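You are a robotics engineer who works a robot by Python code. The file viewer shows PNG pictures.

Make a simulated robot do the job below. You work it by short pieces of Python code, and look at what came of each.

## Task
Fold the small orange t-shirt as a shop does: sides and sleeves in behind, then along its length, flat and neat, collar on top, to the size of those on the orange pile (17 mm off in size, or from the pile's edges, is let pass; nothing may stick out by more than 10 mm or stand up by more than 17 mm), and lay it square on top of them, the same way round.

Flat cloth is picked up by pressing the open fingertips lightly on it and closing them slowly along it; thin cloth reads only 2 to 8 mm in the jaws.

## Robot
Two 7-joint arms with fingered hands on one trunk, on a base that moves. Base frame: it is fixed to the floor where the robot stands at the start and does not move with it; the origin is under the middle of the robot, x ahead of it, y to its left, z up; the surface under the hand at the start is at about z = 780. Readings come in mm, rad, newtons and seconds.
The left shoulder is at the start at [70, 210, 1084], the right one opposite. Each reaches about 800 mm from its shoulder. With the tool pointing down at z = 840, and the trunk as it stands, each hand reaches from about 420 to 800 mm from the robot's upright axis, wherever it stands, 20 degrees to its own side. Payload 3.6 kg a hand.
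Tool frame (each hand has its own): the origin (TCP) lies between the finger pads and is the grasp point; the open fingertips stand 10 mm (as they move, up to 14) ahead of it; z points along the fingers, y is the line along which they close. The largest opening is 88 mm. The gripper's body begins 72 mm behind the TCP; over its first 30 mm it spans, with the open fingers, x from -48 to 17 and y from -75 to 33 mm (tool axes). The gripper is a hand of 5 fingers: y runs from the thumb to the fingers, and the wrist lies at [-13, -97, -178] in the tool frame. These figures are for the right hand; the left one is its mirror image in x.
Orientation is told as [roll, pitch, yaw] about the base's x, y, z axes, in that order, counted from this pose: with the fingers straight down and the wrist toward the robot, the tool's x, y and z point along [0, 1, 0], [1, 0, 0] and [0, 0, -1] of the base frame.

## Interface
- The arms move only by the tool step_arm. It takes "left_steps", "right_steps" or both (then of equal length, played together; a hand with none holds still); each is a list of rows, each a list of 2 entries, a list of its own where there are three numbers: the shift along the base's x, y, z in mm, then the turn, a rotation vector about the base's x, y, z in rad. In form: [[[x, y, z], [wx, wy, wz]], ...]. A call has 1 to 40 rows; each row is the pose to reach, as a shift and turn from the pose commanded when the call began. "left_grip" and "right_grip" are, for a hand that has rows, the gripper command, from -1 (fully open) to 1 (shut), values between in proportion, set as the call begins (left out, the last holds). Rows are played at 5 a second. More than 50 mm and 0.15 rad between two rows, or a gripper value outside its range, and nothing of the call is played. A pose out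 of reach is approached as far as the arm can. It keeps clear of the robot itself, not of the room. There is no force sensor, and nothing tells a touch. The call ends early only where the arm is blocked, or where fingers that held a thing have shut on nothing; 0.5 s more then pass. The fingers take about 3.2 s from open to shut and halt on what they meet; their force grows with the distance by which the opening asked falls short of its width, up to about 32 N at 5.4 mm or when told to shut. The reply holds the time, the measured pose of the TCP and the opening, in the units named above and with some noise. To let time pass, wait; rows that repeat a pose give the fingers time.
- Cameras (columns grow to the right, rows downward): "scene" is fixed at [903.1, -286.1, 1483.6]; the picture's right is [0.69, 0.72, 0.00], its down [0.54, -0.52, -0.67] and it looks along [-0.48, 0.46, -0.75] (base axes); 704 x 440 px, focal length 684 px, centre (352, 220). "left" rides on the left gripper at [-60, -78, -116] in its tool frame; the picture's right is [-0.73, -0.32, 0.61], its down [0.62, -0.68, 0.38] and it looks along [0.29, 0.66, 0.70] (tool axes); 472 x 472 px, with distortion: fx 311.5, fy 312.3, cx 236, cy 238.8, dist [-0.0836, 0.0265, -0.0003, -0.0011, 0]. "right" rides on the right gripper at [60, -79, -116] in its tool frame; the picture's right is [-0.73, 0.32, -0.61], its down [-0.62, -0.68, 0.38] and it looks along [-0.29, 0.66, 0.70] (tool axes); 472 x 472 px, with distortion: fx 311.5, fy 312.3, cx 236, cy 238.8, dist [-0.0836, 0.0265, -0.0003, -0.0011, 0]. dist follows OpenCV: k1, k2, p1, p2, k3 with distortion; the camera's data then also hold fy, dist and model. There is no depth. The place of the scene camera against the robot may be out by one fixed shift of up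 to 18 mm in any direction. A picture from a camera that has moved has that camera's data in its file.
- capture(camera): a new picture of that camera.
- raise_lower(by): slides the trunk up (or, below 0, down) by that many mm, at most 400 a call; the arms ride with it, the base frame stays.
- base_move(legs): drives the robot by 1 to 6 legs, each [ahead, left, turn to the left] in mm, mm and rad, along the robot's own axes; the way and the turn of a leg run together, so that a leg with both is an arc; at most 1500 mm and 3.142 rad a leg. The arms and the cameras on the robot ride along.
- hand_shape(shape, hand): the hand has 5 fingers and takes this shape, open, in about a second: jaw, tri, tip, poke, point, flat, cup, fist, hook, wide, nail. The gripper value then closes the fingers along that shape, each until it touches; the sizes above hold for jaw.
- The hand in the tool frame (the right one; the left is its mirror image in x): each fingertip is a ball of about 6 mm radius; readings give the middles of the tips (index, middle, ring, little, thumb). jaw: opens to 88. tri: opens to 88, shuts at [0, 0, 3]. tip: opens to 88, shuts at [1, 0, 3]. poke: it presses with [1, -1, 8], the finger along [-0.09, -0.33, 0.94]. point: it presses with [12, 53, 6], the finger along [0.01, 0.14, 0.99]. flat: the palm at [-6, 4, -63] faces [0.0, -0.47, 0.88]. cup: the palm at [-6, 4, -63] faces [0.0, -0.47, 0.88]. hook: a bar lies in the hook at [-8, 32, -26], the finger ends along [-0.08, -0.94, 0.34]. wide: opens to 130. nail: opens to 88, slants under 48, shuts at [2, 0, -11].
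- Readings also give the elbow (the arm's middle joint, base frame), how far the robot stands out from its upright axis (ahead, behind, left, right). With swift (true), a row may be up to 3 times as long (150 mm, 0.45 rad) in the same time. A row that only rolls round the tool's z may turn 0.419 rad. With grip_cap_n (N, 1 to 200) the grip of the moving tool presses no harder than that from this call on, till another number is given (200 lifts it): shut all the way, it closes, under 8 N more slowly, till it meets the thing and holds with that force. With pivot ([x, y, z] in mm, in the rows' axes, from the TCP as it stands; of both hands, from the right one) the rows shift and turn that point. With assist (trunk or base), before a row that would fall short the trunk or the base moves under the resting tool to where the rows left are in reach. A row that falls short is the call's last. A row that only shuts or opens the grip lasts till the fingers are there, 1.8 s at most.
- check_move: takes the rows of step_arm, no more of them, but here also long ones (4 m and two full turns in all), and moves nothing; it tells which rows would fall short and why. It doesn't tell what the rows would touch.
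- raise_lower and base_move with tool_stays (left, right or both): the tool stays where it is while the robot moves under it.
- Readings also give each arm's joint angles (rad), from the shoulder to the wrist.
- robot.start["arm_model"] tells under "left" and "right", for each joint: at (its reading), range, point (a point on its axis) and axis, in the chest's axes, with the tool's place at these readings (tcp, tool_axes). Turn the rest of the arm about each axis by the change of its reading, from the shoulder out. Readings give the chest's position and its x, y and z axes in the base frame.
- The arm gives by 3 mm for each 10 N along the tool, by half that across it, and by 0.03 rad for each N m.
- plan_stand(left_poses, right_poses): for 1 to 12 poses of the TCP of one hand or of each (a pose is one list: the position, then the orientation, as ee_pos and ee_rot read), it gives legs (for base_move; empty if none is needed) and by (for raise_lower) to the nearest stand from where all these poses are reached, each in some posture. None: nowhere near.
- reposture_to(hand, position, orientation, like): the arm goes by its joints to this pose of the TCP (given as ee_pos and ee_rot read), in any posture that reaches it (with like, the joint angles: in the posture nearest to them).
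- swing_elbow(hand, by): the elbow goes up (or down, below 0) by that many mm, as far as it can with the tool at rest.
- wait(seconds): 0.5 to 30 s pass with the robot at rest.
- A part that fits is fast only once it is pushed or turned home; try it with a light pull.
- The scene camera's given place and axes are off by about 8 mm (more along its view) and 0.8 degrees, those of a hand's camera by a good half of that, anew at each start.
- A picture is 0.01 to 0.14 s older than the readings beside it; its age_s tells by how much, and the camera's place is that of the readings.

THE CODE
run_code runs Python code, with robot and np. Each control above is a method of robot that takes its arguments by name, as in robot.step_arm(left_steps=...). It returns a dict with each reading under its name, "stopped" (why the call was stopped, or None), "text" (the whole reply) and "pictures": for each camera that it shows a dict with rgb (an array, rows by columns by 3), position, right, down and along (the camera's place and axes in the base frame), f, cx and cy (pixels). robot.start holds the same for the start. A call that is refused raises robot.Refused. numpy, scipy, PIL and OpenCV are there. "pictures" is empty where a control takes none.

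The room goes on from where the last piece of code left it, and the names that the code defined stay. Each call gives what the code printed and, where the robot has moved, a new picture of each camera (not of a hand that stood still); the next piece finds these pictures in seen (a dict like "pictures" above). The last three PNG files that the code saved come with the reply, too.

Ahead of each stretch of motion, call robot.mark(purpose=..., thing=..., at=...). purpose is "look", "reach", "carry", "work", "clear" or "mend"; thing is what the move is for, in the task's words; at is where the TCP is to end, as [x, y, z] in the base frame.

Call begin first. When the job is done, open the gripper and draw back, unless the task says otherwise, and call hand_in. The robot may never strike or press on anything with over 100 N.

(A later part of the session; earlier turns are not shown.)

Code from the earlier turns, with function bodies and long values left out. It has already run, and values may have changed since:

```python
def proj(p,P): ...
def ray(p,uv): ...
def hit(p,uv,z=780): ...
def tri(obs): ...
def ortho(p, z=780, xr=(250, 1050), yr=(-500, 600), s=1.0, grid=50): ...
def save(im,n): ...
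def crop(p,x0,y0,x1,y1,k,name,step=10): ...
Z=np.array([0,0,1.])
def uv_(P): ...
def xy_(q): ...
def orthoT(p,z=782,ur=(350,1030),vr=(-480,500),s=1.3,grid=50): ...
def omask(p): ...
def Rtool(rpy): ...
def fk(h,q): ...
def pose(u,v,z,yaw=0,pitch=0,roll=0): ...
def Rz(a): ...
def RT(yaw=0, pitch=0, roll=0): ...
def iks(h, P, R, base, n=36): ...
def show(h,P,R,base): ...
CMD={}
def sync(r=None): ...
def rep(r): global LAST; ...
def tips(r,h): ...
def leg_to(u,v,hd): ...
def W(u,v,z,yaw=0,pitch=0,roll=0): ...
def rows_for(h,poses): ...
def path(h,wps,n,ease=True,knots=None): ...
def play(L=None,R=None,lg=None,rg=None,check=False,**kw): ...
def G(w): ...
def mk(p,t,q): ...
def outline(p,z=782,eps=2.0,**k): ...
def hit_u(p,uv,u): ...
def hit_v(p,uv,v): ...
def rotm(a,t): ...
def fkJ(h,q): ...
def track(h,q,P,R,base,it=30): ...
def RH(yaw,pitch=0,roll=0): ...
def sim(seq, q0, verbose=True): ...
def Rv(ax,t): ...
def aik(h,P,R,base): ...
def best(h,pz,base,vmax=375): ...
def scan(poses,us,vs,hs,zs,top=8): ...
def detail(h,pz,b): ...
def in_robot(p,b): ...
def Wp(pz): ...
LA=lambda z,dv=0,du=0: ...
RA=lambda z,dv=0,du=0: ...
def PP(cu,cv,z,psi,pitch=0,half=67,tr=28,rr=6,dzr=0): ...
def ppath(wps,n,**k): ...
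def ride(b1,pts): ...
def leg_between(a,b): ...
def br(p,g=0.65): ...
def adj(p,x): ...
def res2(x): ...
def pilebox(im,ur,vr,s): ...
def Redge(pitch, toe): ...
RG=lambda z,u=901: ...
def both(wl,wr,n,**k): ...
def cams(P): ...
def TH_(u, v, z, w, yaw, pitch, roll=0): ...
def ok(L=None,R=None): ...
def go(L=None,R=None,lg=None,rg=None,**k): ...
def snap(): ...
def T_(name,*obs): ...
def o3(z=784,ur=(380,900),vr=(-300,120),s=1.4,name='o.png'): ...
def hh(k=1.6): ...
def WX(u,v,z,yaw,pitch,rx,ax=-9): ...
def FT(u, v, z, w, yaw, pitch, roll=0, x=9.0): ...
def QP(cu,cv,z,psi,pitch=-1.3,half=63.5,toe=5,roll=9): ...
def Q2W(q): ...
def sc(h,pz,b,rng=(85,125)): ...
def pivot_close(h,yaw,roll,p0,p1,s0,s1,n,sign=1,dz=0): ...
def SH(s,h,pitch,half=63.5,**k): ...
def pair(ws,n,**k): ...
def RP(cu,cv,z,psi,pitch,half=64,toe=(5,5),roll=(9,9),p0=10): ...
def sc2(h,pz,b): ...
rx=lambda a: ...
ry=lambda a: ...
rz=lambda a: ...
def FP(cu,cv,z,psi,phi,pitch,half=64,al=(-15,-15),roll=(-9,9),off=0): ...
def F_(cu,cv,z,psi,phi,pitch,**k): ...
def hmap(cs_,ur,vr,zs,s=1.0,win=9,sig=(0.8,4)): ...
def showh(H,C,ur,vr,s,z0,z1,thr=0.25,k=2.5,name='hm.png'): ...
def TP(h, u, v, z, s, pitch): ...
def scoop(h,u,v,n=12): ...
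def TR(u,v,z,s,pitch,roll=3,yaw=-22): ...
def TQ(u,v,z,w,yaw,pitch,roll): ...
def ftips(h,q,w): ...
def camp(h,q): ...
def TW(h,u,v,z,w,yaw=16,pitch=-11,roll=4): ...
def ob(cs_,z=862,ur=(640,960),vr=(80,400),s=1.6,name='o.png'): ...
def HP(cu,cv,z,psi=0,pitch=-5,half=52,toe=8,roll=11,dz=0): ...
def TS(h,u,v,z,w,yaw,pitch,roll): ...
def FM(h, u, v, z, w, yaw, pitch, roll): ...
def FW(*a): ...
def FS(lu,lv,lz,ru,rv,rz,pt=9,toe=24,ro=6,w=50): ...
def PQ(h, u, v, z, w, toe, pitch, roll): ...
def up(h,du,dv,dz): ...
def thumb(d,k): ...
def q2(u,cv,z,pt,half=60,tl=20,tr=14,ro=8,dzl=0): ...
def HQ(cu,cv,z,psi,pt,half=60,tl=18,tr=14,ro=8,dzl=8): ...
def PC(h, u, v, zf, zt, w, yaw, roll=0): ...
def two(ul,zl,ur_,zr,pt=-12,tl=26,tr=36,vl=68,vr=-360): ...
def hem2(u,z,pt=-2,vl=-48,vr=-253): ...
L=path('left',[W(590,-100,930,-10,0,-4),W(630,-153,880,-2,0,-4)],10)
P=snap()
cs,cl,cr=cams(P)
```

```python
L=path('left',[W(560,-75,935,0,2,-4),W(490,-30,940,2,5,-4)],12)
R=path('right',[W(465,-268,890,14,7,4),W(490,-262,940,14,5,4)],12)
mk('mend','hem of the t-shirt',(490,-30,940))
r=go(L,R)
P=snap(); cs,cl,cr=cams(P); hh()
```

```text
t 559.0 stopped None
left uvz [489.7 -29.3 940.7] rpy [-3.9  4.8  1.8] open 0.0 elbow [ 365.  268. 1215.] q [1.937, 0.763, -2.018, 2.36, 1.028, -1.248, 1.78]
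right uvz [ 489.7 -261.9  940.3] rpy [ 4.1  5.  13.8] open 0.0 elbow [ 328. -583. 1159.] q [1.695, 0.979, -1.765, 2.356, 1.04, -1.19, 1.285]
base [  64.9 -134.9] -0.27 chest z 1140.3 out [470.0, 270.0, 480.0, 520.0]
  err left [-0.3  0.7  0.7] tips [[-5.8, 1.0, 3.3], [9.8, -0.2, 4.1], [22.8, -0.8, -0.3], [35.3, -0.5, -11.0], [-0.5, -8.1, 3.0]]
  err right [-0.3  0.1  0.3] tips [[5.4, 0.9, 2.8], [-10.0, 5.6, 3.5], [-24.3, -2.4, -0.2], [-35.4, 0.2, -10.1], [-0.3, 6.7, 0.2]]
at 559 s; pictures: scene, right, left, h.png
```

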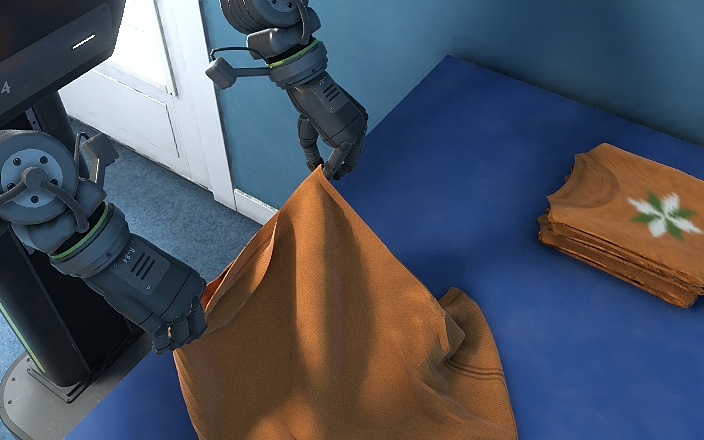

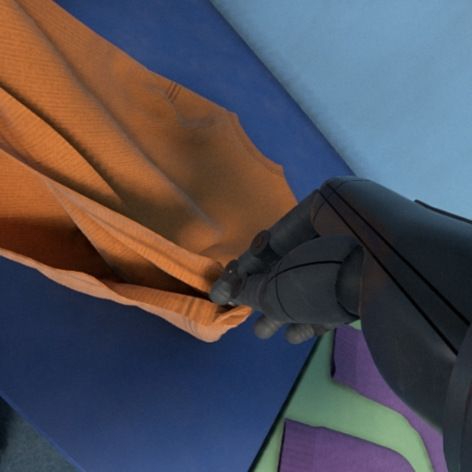

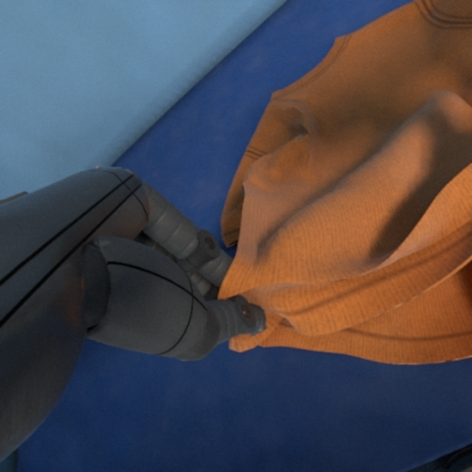

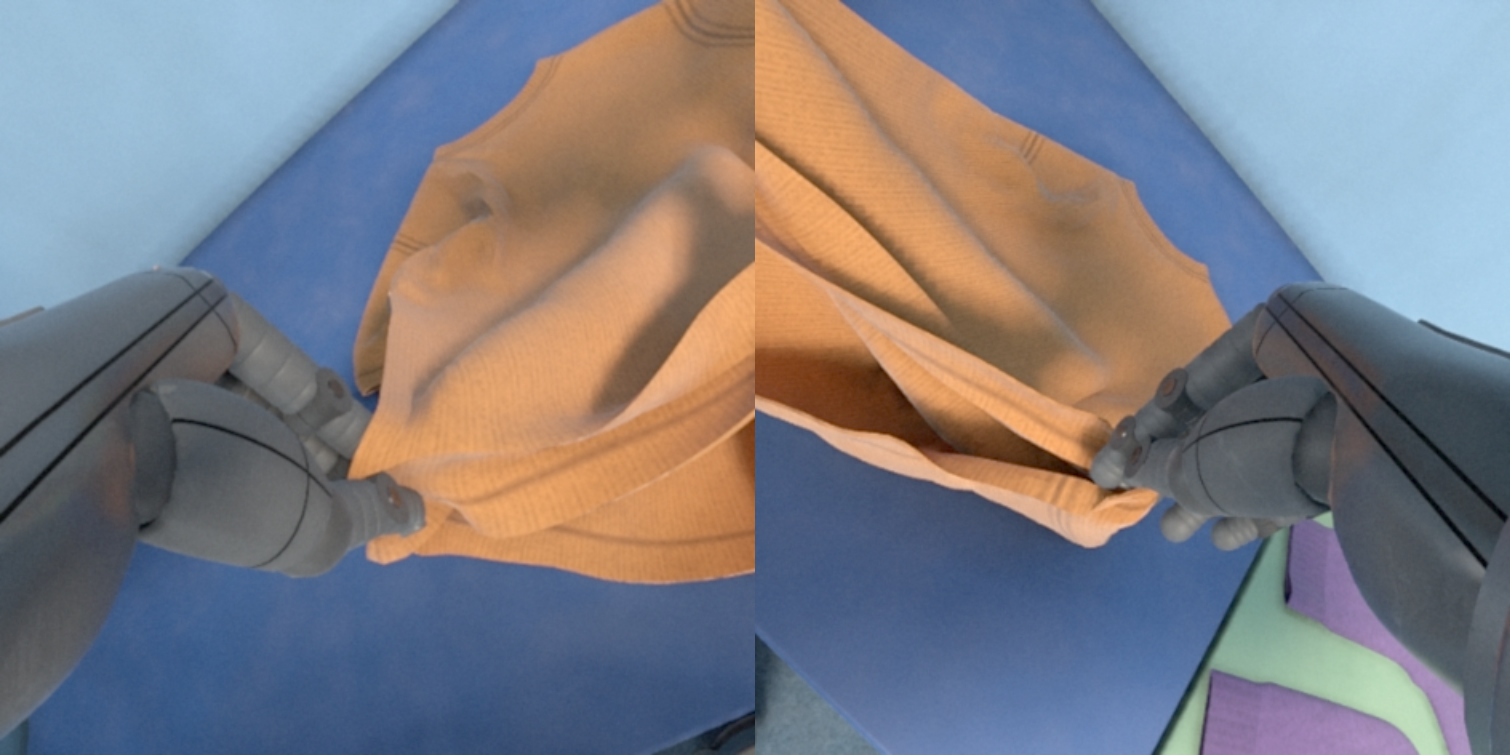

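```python
ob([cs,cl,cr],786,(560,900),(-440,140),1.0)
for u,pt in [(400,14),(400,18),(390,20),(410,12)]:
    L=path('left',[W(440,-18,880,2,10,-4),W(u,-10,815,2,pt,-4)],10)
    R=path('right',[W(440,-268,880,14,10,4),W(u,-272,815,14,pt,4)],10)
    print(u,pt,ok(L,R))
```

```text
400 14 True
400 18 True
390 20 True
410 12 True
at 560 s; pictures: scene, o.png
```

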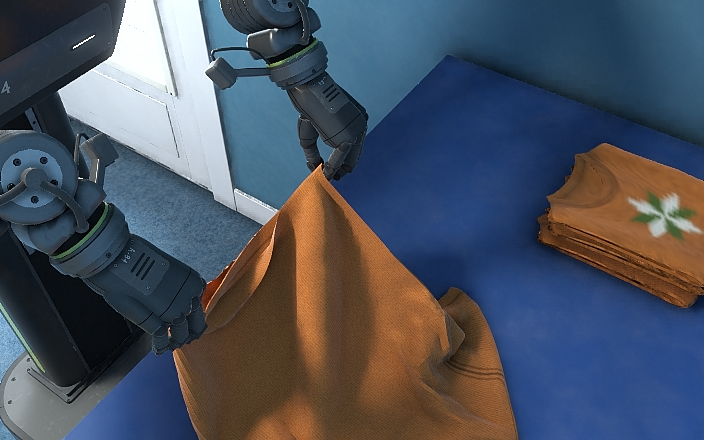

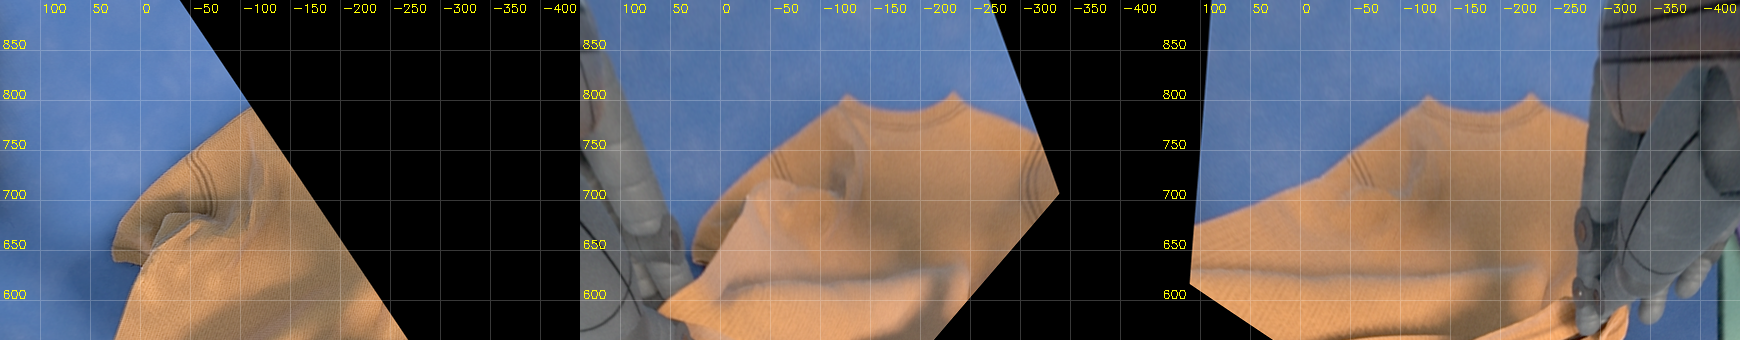

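```python
L=path('left',[W(435,-22,880,2,10,-4),W(392,-18,812,2,16,-4)],12)
R=path('right',[W(435,-272,880,14,10,4),W(388,-282,812,14,16,4)],12)
mk('mend','hem of the t-shirt',(392,-18,812))
r=go(L,R)
P=snap(); cs,cl,cr=cams(P); ob([cs,cl,cr],786,(340,900),(-440,140),1.0)
```

```text
t 562.3 stopped None
left uvz [391.8 -17.3 812.6] rpy [-3.8 16.   2. ] open 0.0 elbow [ 376.  268. 1135.] q [1.634, 0.752, -2.211, 2.461, 0.717, -1.237, 1.998]
right uvz [ 387.1 -281.9  812.7] rpy [ 3.8 15.8 14. ] open 0.0 elbow [ 312. -593. 1098.] q [1.415, 1.026, -1.986, 2.48, 0.703, -1.176, 1.442]
base [  64.9 -134.9] -0.27 chest z 1137.5 out [380.0, 270.0, 480.0, 530.0]
  err left [-0.2  0.7  0.6] tips [[-5.8, 1.5, 3.6], [9.8, -0.2, 4.1], [22.8, -0.8, -0.3], [35.3, -0.5, -11.0], [-1.4, -7.8, 2.9]]
  err right [-0.9  0.1  0.7] tips [[5.4, 0.9, 2.8], [-10.0, 5.6, 3.5], [-24.3, -2.4, -0.2], [-35.4, 0.2, -10.1], [-0.3, 6.7, 0.2]]
at 562 s; pictures: scene, right, left, o.png
```

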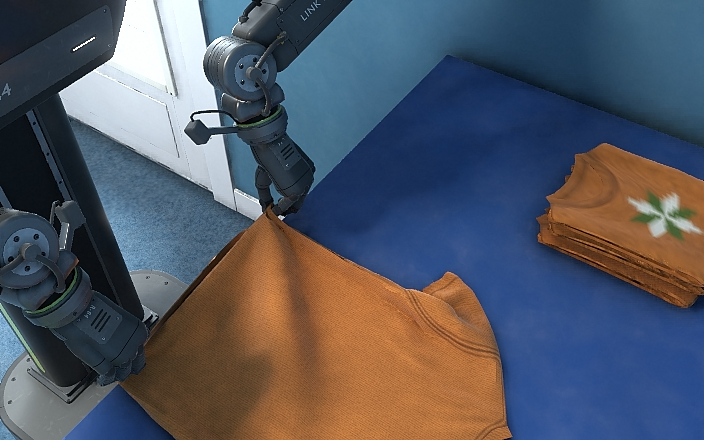

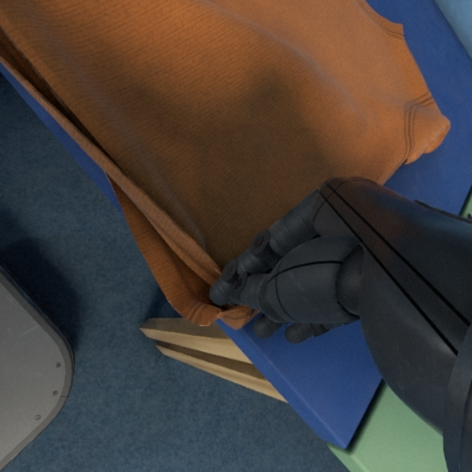

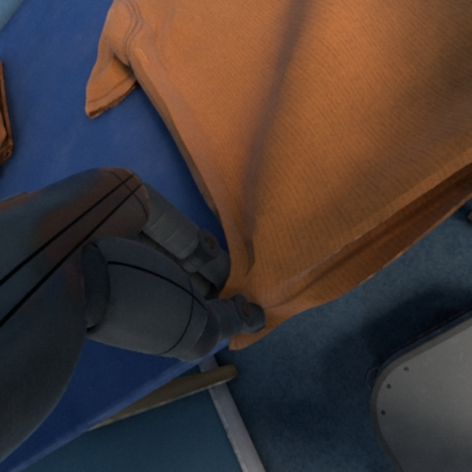

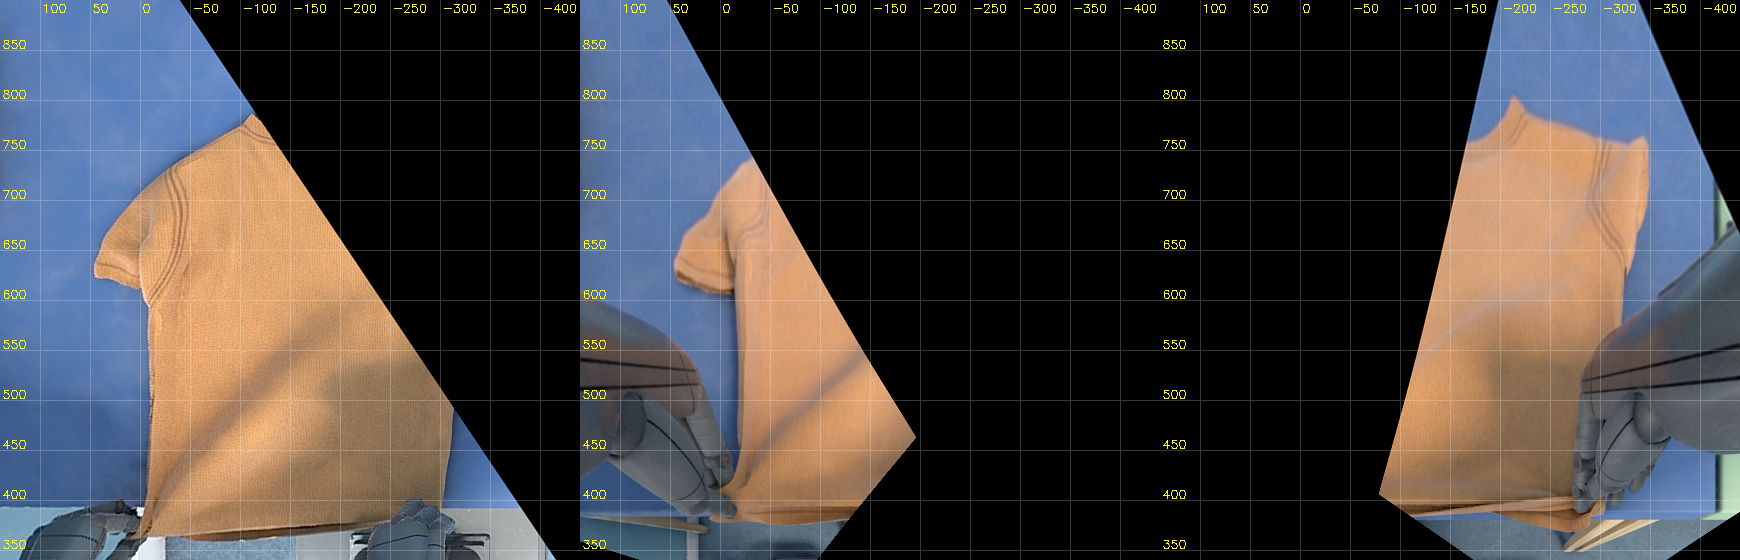

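```python
mk('clear','hem of the t-shirt',(385,-8,850))
L=path('left',[W(390,-14,816,2,14,-4),W(386,-8,835,2,13,-4)],6)
R=path('right',[W(386,-286,816,14,14,4),W(384,-292,835,14,13,4)],6)
r=go(L,R,lg=G(50),rg=G(50))
mk('mend','sleeves of the t-shirt',(600,40,930))
L=path('left',[W(395,0,885,0,13,-4),W(480,25,930,-8,6,-4),W(590,45,930,-15,0,-4)],14)
R=path('right',[W(393,-300,885,14,13,4),W(500,-330,930,18,5,4),W(660,-365,920,25,-3,4)],14)
r=go(L,R)
P=snap(); cs,cl,cr=cams(P); ob([cs,cl,cr],786,(340,900),(-440,140),1.0)
```

```text
left hand would fall short: row 5, 6 (row 5: joint 4 at its end (1 is at the shoulder); short by 8.0 mm and 0.0 rad; the last pose is in reach with the trunk moved by 50.0 mm; with assist the robot looks for a place from which the rows are in reach)
right hand would fall short: row 4, 5, 6 (row 4: joint 4 at its end (1 is at the shoulder); short by 6.0 mm and 0.0 rad; the last pose is in reach with the trunk moved by 50.0 mm; with assist the robot looks for a place from which the rows are in reach)
left fingertips at the last pose, as now bent (base frame): [[381.0, 69.0, 833.0], [374.0, 83.0, 831.0], [372.0, 97.0, 834.0], [371.0, 111.0, 844.0], [372.0, 72.0, 834.0]]
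right fingertips at the last pose, as now bent (base frame): [[434.0, -198.0, 833.0], [445.0, -211.0, 830.0], [445.0, -225.0, 834.0], [454.0, -235.0, 843.0], [442.0, -201.0, 834.0]]
Traceback (most recent call last):
  File "code291", line 4, in <module>
    r=go(L,R,lg=G(50),rg=G(50))
  File "code74", line 11, in go
    if not ok(L,R): raise RuntimeError('not in reach')
                    ^^^^^^^^^^^^^^^^^^^^^^^^^^^^^^^^^^
RuntimeError: not in reach
at 562 s; pictures: scene
```

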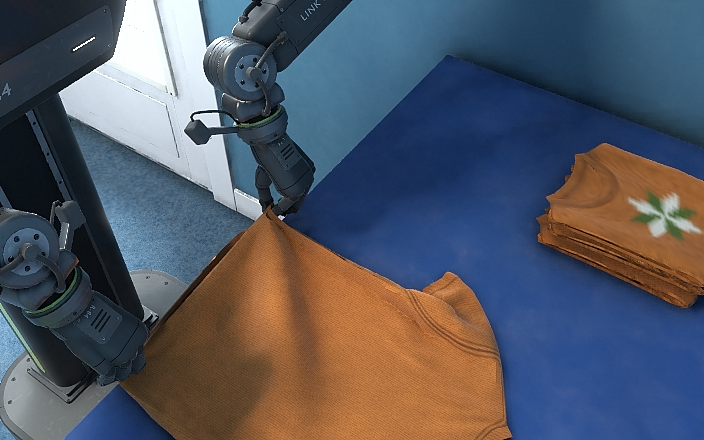

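```python
L=path('left',[W(392,-14,815,2,17,-4),W(394,-8,835,2,19,-4)],6)
R=path('right',[W(388,-286,815,14,17,4),W(392,-292,835,14,19,4)],6)
if ok(L,R):
    mk('clear','hem of the t-shirt',(394,-8,835))
    r=go(L,R,lg=G(50),rg=G(50))
    mk('mend','sleeves of the t-shirt',(590,45,930))
    L=path('left',[W(415,0,885,0,19,-4),W(490,25,930,-8,8,-4),W(590,45,930,-15,0,-4)],14)
    R=path('right',[W(415,-300,885,14,19,4),W(510,-330,930,18,7,4),W(660,-365,920,25,-3,4)],14)
    r=go(L,R)
    P=snap(); cs,cl,cr=cams(P); ob([cs,cl,cr],786,(340,900),(-440,140),1.0)
```

```text
t 564.2 stopped None
left uvz [393.3  -7.  835.5] rpy [-4.  18.7  2. ] open 50.3 elbow [ 362.  284. 1154.] q [1.716, 0.822, -2.187, 2.48, 0.86, -1.203, 1.897]
right uvz [ 391.5 -291.6  835.1] rpy [ 3.9 18.8 14. ] open 50.5 elbow [ 305. -600. 1113.] q [1.492, 1.065, -1.948, 2.478, 0.883, -1.183, 1.347]
base [  64.9 -134.9] -0.27 chest z 1137.5 out [390.0, 270.0, 490.0, 530.0]
  err left [-0.7  1.   0.5] tips [[-5.0, 30.8, 3.1], [8.7, 31.9, 2.9], [23.4, 31.9, -0.8], [36.1, 33.3, -9.2], [-0.1, -31.3, 3.3]]
  err right [-0.5  0.4  0.1] tips [[5.1, 30.0, 4.0], [-9.9, 31.1, 3.0], [-23.0, 30.7, 0.0], [-35.7, 32.6, -9.9], [-0.1, -31.8, 2.9]]
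t 568.3 stopped None
left uvz [589.8  44.9 930.1] rpy [ -3.9  -0.2 -15. ] open 50.3 elbow [ 326.  313. 1197.] q [1.923, 0.958, -2.121, 2.028, 1.091, -0.787, 1.066]
right uvz [ 659.8 -364.9  919.8] rpy [ 3.8 -3.  25. ] open 50.3 elbow [ 327. -585. 1141.] q [1.592, 0.99, -1.756, 1.655, 1.424, -0.71, 0.323]
base [  64.9 -134.9] -0.27 chest z 1142.7 out [660.0, 270.0, 520.0, 520.0]
  err left [-0.2 -0.1  0.1] tips [[-5.0, 30.8, 3.1], [8.7, 31.9, 2.9], [23.4, 31.9, -0.8], [36.1, 33.3, -9.2], [-0.1, -31.3, 3.3]]
  err right [-0.2  0.1 -0.2] tips [[5.1, 30.0, 4.0], [-9.9, 31.1, 3.0], [-23.0, 30.7, 0.0], [-35.7, 32.6, -9.9], [-0.1, -31.8, 2.9]]
at 568 s; pictures: scene, right, left, o.png
```

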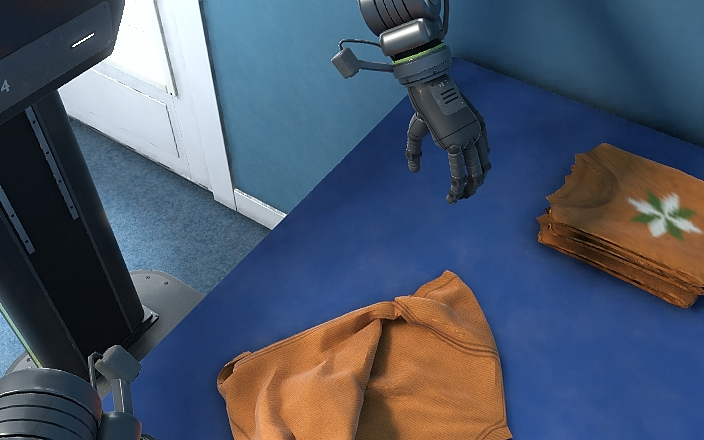

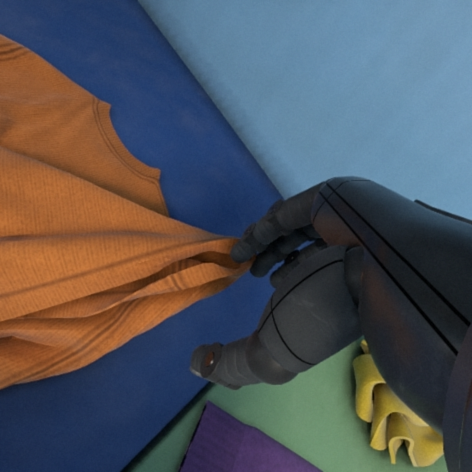

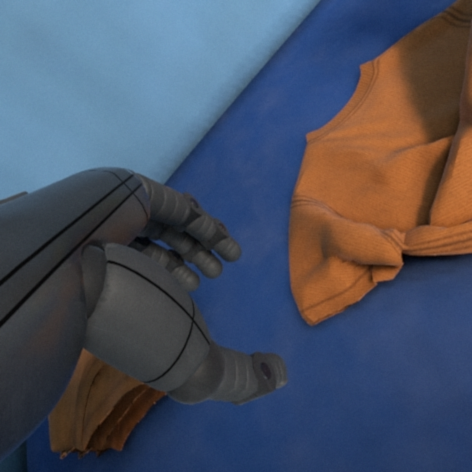

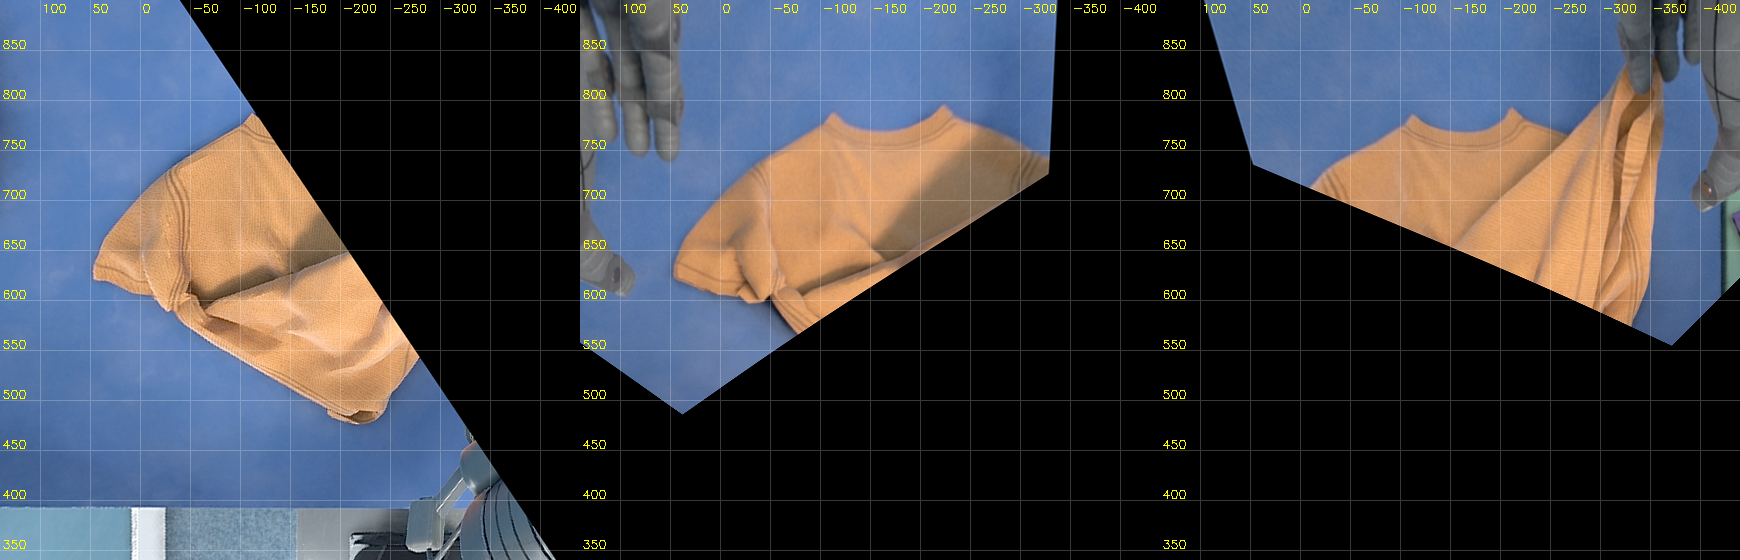

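```python
crop(br(cs),200,310,360,440,6,'a.png')
crop(br(cr),150,190,330,330,6,'b.png')
for p in [(218,378),(228,365),(250,352),(222,395),(232,420),(270,345),(300,335)]:
    print(p,[uv_(hit(cs,np.array([p],float),z)).round(0)[0][:2].tolist() for z in (785,800)])
```

```text
(218, 378) [[481.0, -233.0], [488.0, -238.0]]
(228, 365) [[479.0, -214.0], [487.0, -220.0]]
(250, 352) [[489.0, -187.0], [496.0, -193.0]]
(222, 395) [[498.0, -247.0], [505.0, -251.0]]
(232, 420) [[527.0, -263.0], [533.0, -267.0]]
(270, 345) [[503.0, -167.0], [510.0, -173.0]]
(300, 335) [[524.0, -136.0], [530.0, -143.0]]
at 568 s; pictures: a.png, b.png
```

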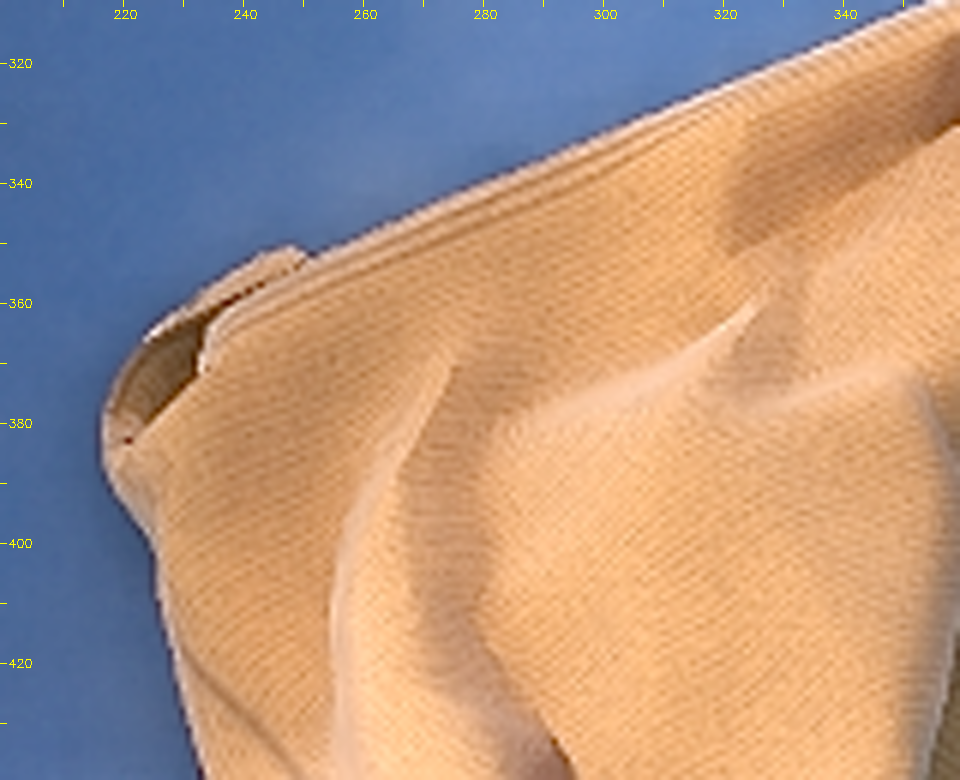

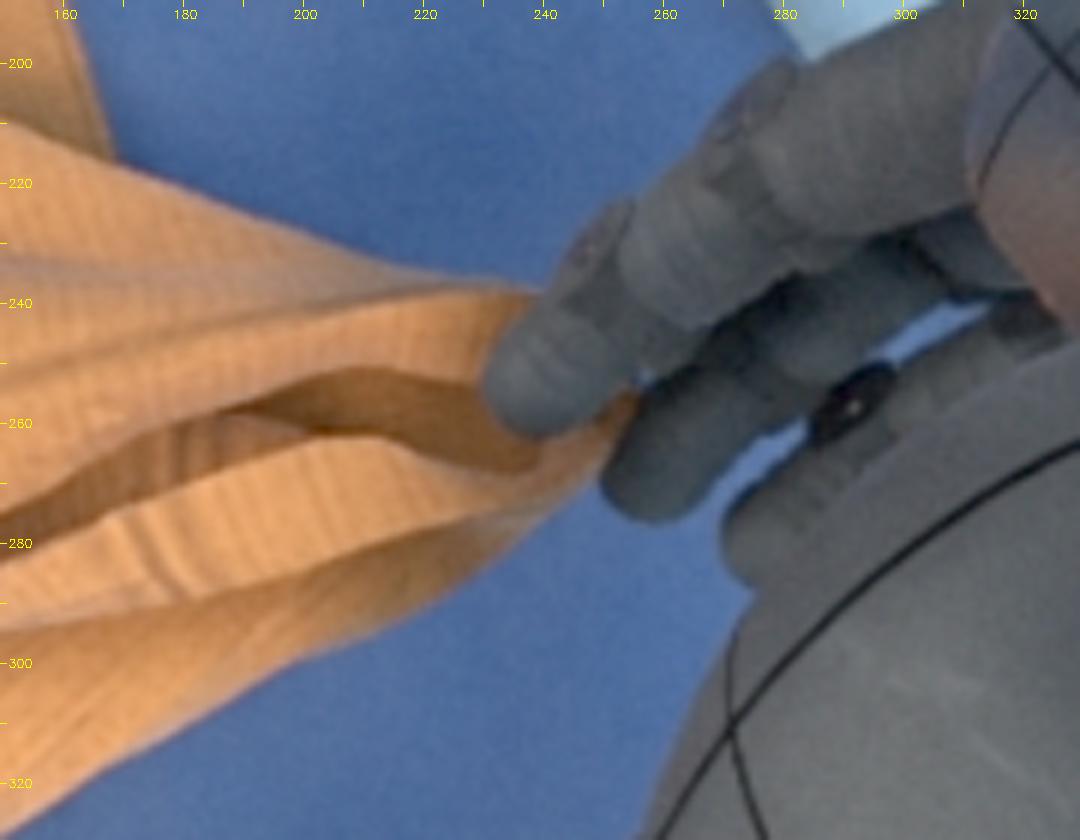

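```python
L=path('left',[W(520,-80,910,-20,0,-4),W(492,-192,850,-25,-2,-4)],11)
mk('mend','left hem corner of the t-shirt',(498,-201,792))
r=go(L,None,lg=G(38))
P=snap(); cs,cl,cr=cams(P); crop(br(cl),190,200,420,420,4,'a.png'); ob([cs,cl],790,(430,600),(-300,-100),3.5)
```

```text
t 571.6 stopped None
left uvz [ 491.7 -191.9  850.3] rpy [ -3.8  -2.1 -25. ] open 37.7 elbow [ 436.  142. 1140.] q [1.613, 0.304, -2.009, 2.068, 0.639, -1.086, 1.714]
right uvz [ 659.9 -365.8  919.6] rpy [ 3.9 -3.  25. ] open 50.3 elbow [ 327. -585. 1141.] q [1.607, 0.99, -1.768, 1.656, 1.431, -0.71, 0.323]
base [  64.9 -134.9] -0.27 chest z 1140.0 out [660.0, 270.0, 340.0, 520.0]
  err left [-0.3  0.1  0.3] tips [[-5.6, 23.8, 3.5], [9.2, 25.6, 2.7], [22.7, 24.0, -0.6], [35.4, 27.5, -10.6], [1.1, -26.3, 1.3]]
  err right [-0.1 -0.8 -0.4] tips [[5.1, 30.0, 4.0], [-9.9, 31.1, 3.0], [-23.0, 30.7, 0.0], [-35.7, 32.6, -9.9], [-0.1, -31.8, 2.9]]
at 572 s; pictures: scene, left, a.png, o.png
```

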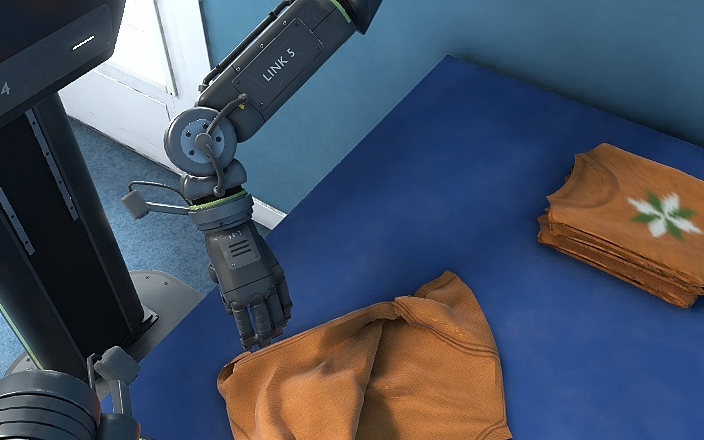

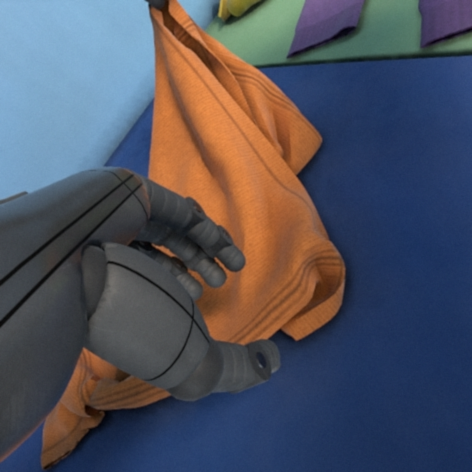

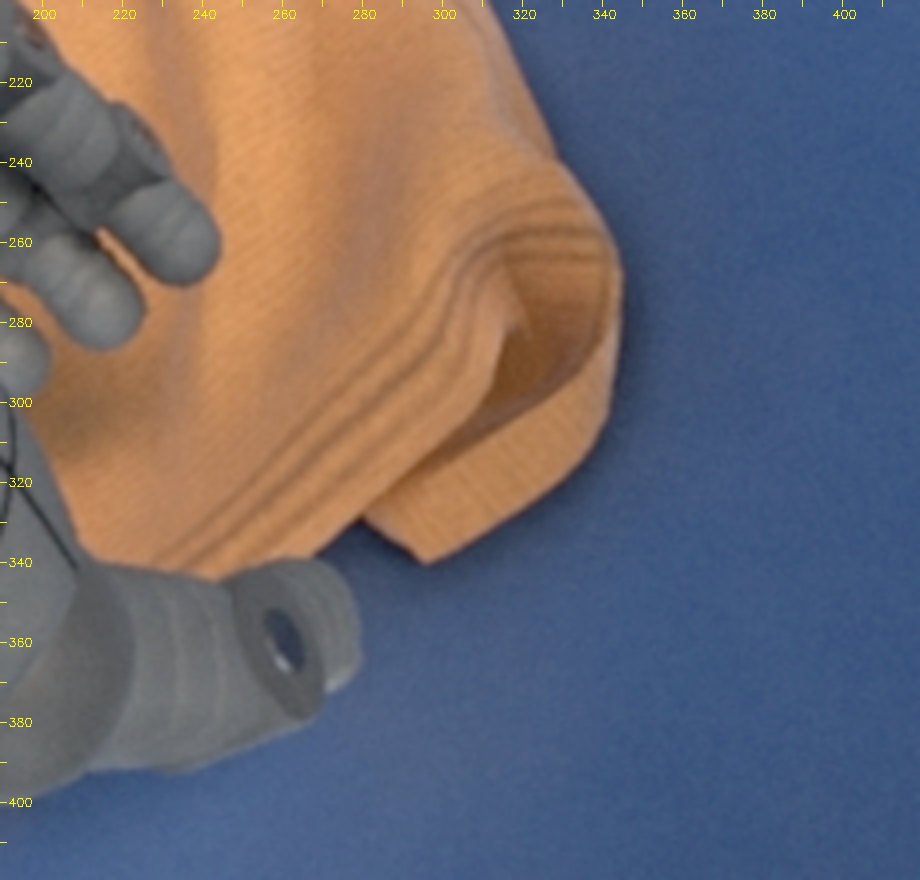

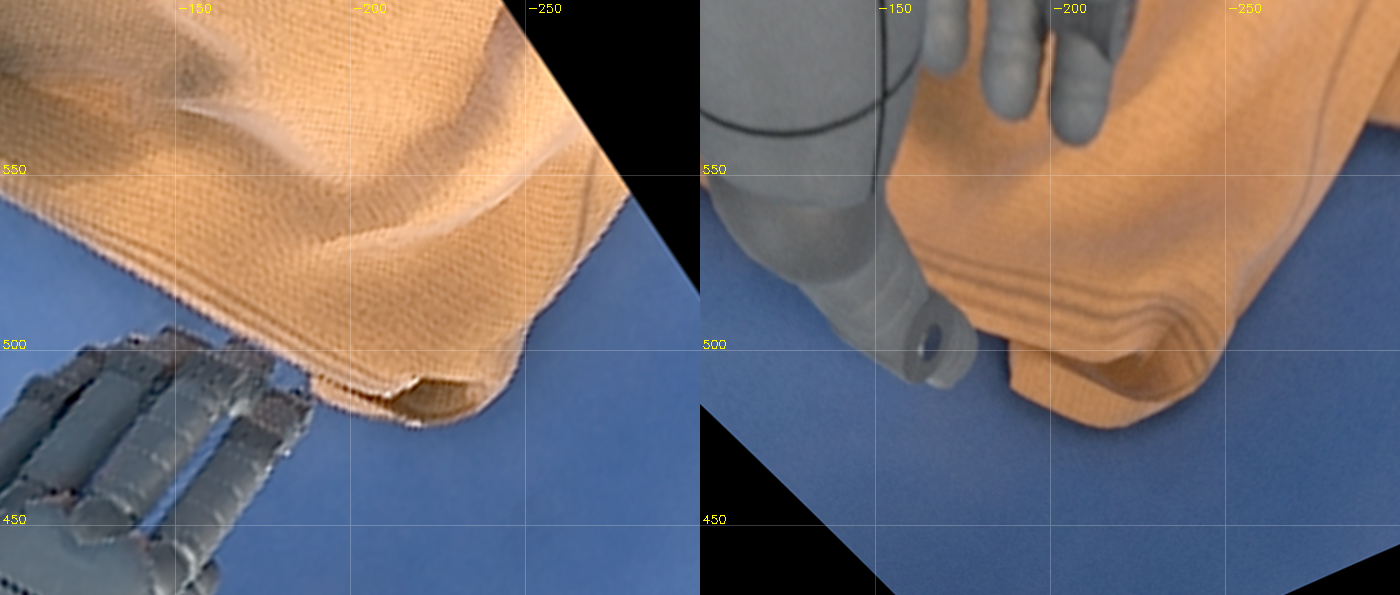

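```python
p=PC('left',494,-232,792,788.5,38,-15,-4)
r=go(path('left',[(p[0]+Z*25,p[1]),p],8),None)
r=go([CMD['left']]*9,None,lg=1)
r=go(path('left',[W(490,-205,845,-15,0,-4)],5),None)
P=snap(); cs,cl,cr=cams(P); hh()
```

```text
t 573.6 stopped None
left uvz [ 493.2 -231.1  793.7] rpy [ -4.   -4.  -15.1] open 37.7 elbow [ 439.   84. 1087.] q [1.443, 0.112, -2.032, 1.876, 0.513, -1.229, 1.909]
right uvz [ 659.9 -365.7  919.7] rpy [ 3.9 -3.  25. ] open 50.3 elbow [ 327. -585. 1141.] q [1.609, 0.99, -1.766, 1.656, 1.433, -0.714, 0.323]
base [  64.9 -134.9] -0.27 chest z 1138.7 out [660.0, 270.0, 280.0, 520.0]
  err left [-0.7  0.7  0.8] tips [[-4.9, 24.4, 2.6], [9.2, 25.6, 2.7], [22.7, 24.0, -0.6], [35.4, 27.5, -10.6], [1.1, -26.3, 1.3]]
  err right [-0.1 -0.7 -0.3] tips [[5.1, 30.0, 4.0], [-9.9, 31.1, 3.0], [-23.0, 30.7, 0.0], [-35.7, 32.6, -9.9], [-0.1, -31.8, 2.9]]
t 577.5 stopped None
left uvz [ 493.3 -231.2  794.2] rpy [ -4.   -4.  -15.1] open 0.0 elbow [ 439.   84. 1087.] q [1.445, 0.113, -2.032, 1.878, 0.513, -1.229, 1.909]
right uvz [ 659.9 -365.8  919.7] rpy [ 3.9 -3.  25. ] open 51.2 elbow [ 327. -585. 1141.] q [1.609, 0.99, -1.766, 1.656, 1.433, -0.712, 0.323]
base [  64.9 -134.9] -0.27 chest z 1138.7 out [660.0, 270.0, 280.0, 520.0]
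  err left [-0.6  0.6  1.3] tips [[-5.9, 3.0, 4.1], [10.6, 1.5, 5.7], [23.0, -0.1, -0.3], [36.2, 0.4, -9.7], [-0.6, -5.4, 2.7]]
  err right [-0.1 -0.8 -0.3] tips [[5.3, 30.9, 3.7], [-8.7, 30.9, 3.0], [-23.0, 30.7, 0.0], [-35.7, 32.6, -9.9], [-0.1, -31.8, 2.9]]
t 579.0 stopped None
left uvz [ 489.4 -204.5  845.8] rpy [ -3.7  -0.1 -15.1] open 0.0 elbow [ 441.  115. 1128.] q [1.567, 0.216, -1.962, 2.012, 0.7, -1.241, 1.829]
right uvz [ 659.9 -365.8  919.5] rpy [ 3.9 -3.  25. ] open 51.2 elbow [ 327. -585. 1142.] q [1.606, 0.99, -1.768, 1.656, 1.431, -0.709, 0.323]
base [  64.9 -134.9] -0.27 chest z 1140.3 out [660.0, 270.0, 320.0, 520.0]
  err left [-0.6  0.5  0.8] tips [[-5.1, 3.8, 3.7], [10.6, 1.5, 5.7], [23.0, -0.1, -0.3], [36.2, 0.4, -9.7], [-0.6, -5.4, 2.7]]
  err right [-0.1 -0.8 -0.5] tips [[5.3, 30.9, 3.7], [-8.7, 30.9, 3.0], [-23.0, 30.7, 0.0], [-35.7, 32.6, -9.9], [-0.1, -31.8, 2.9]]
at 579 s; pictures: scene, left, h.png
```

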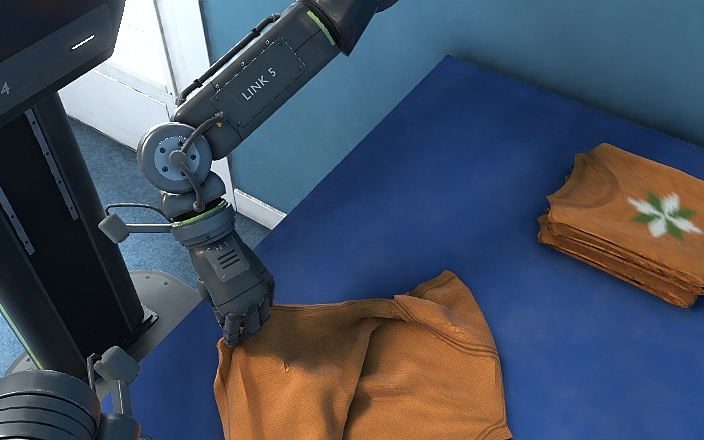

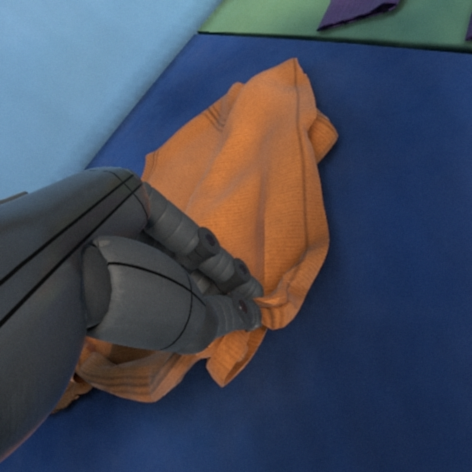

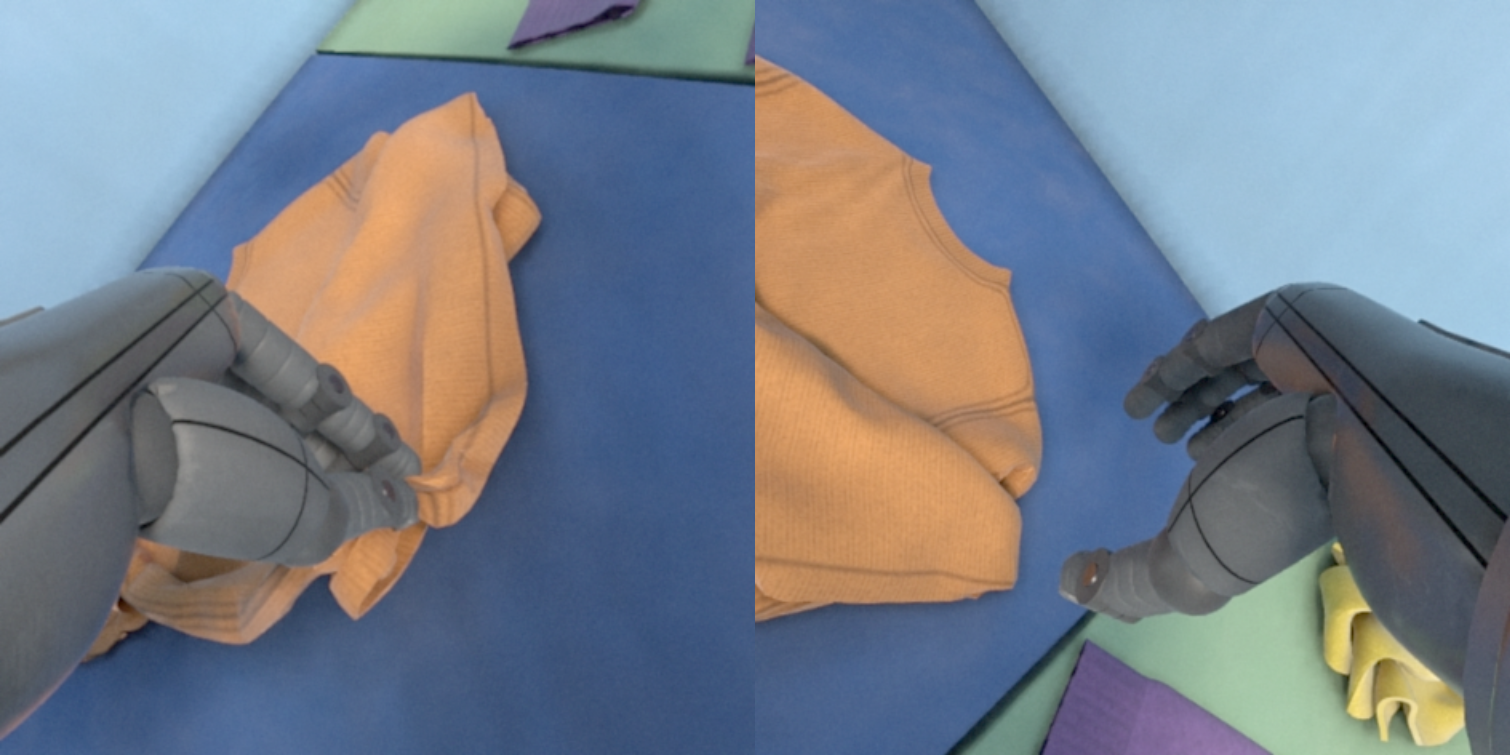

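```python
crop(br(cl),230,40,370,190,6,'a.png'); crop(br(cr),0,250,200,410,5,'b.png')
T_('tip',(cl,(296,58)),(cr,(163,368)))
ob([cl,cr],795,(480,800),(-420,-160),2.4)
```

```text
tip [ 666.3 -385.3  794.3] [[0.2, -0.1], [0.0, -0.2]]
at 579 s; pictures: a.png, b.png, o.png
```

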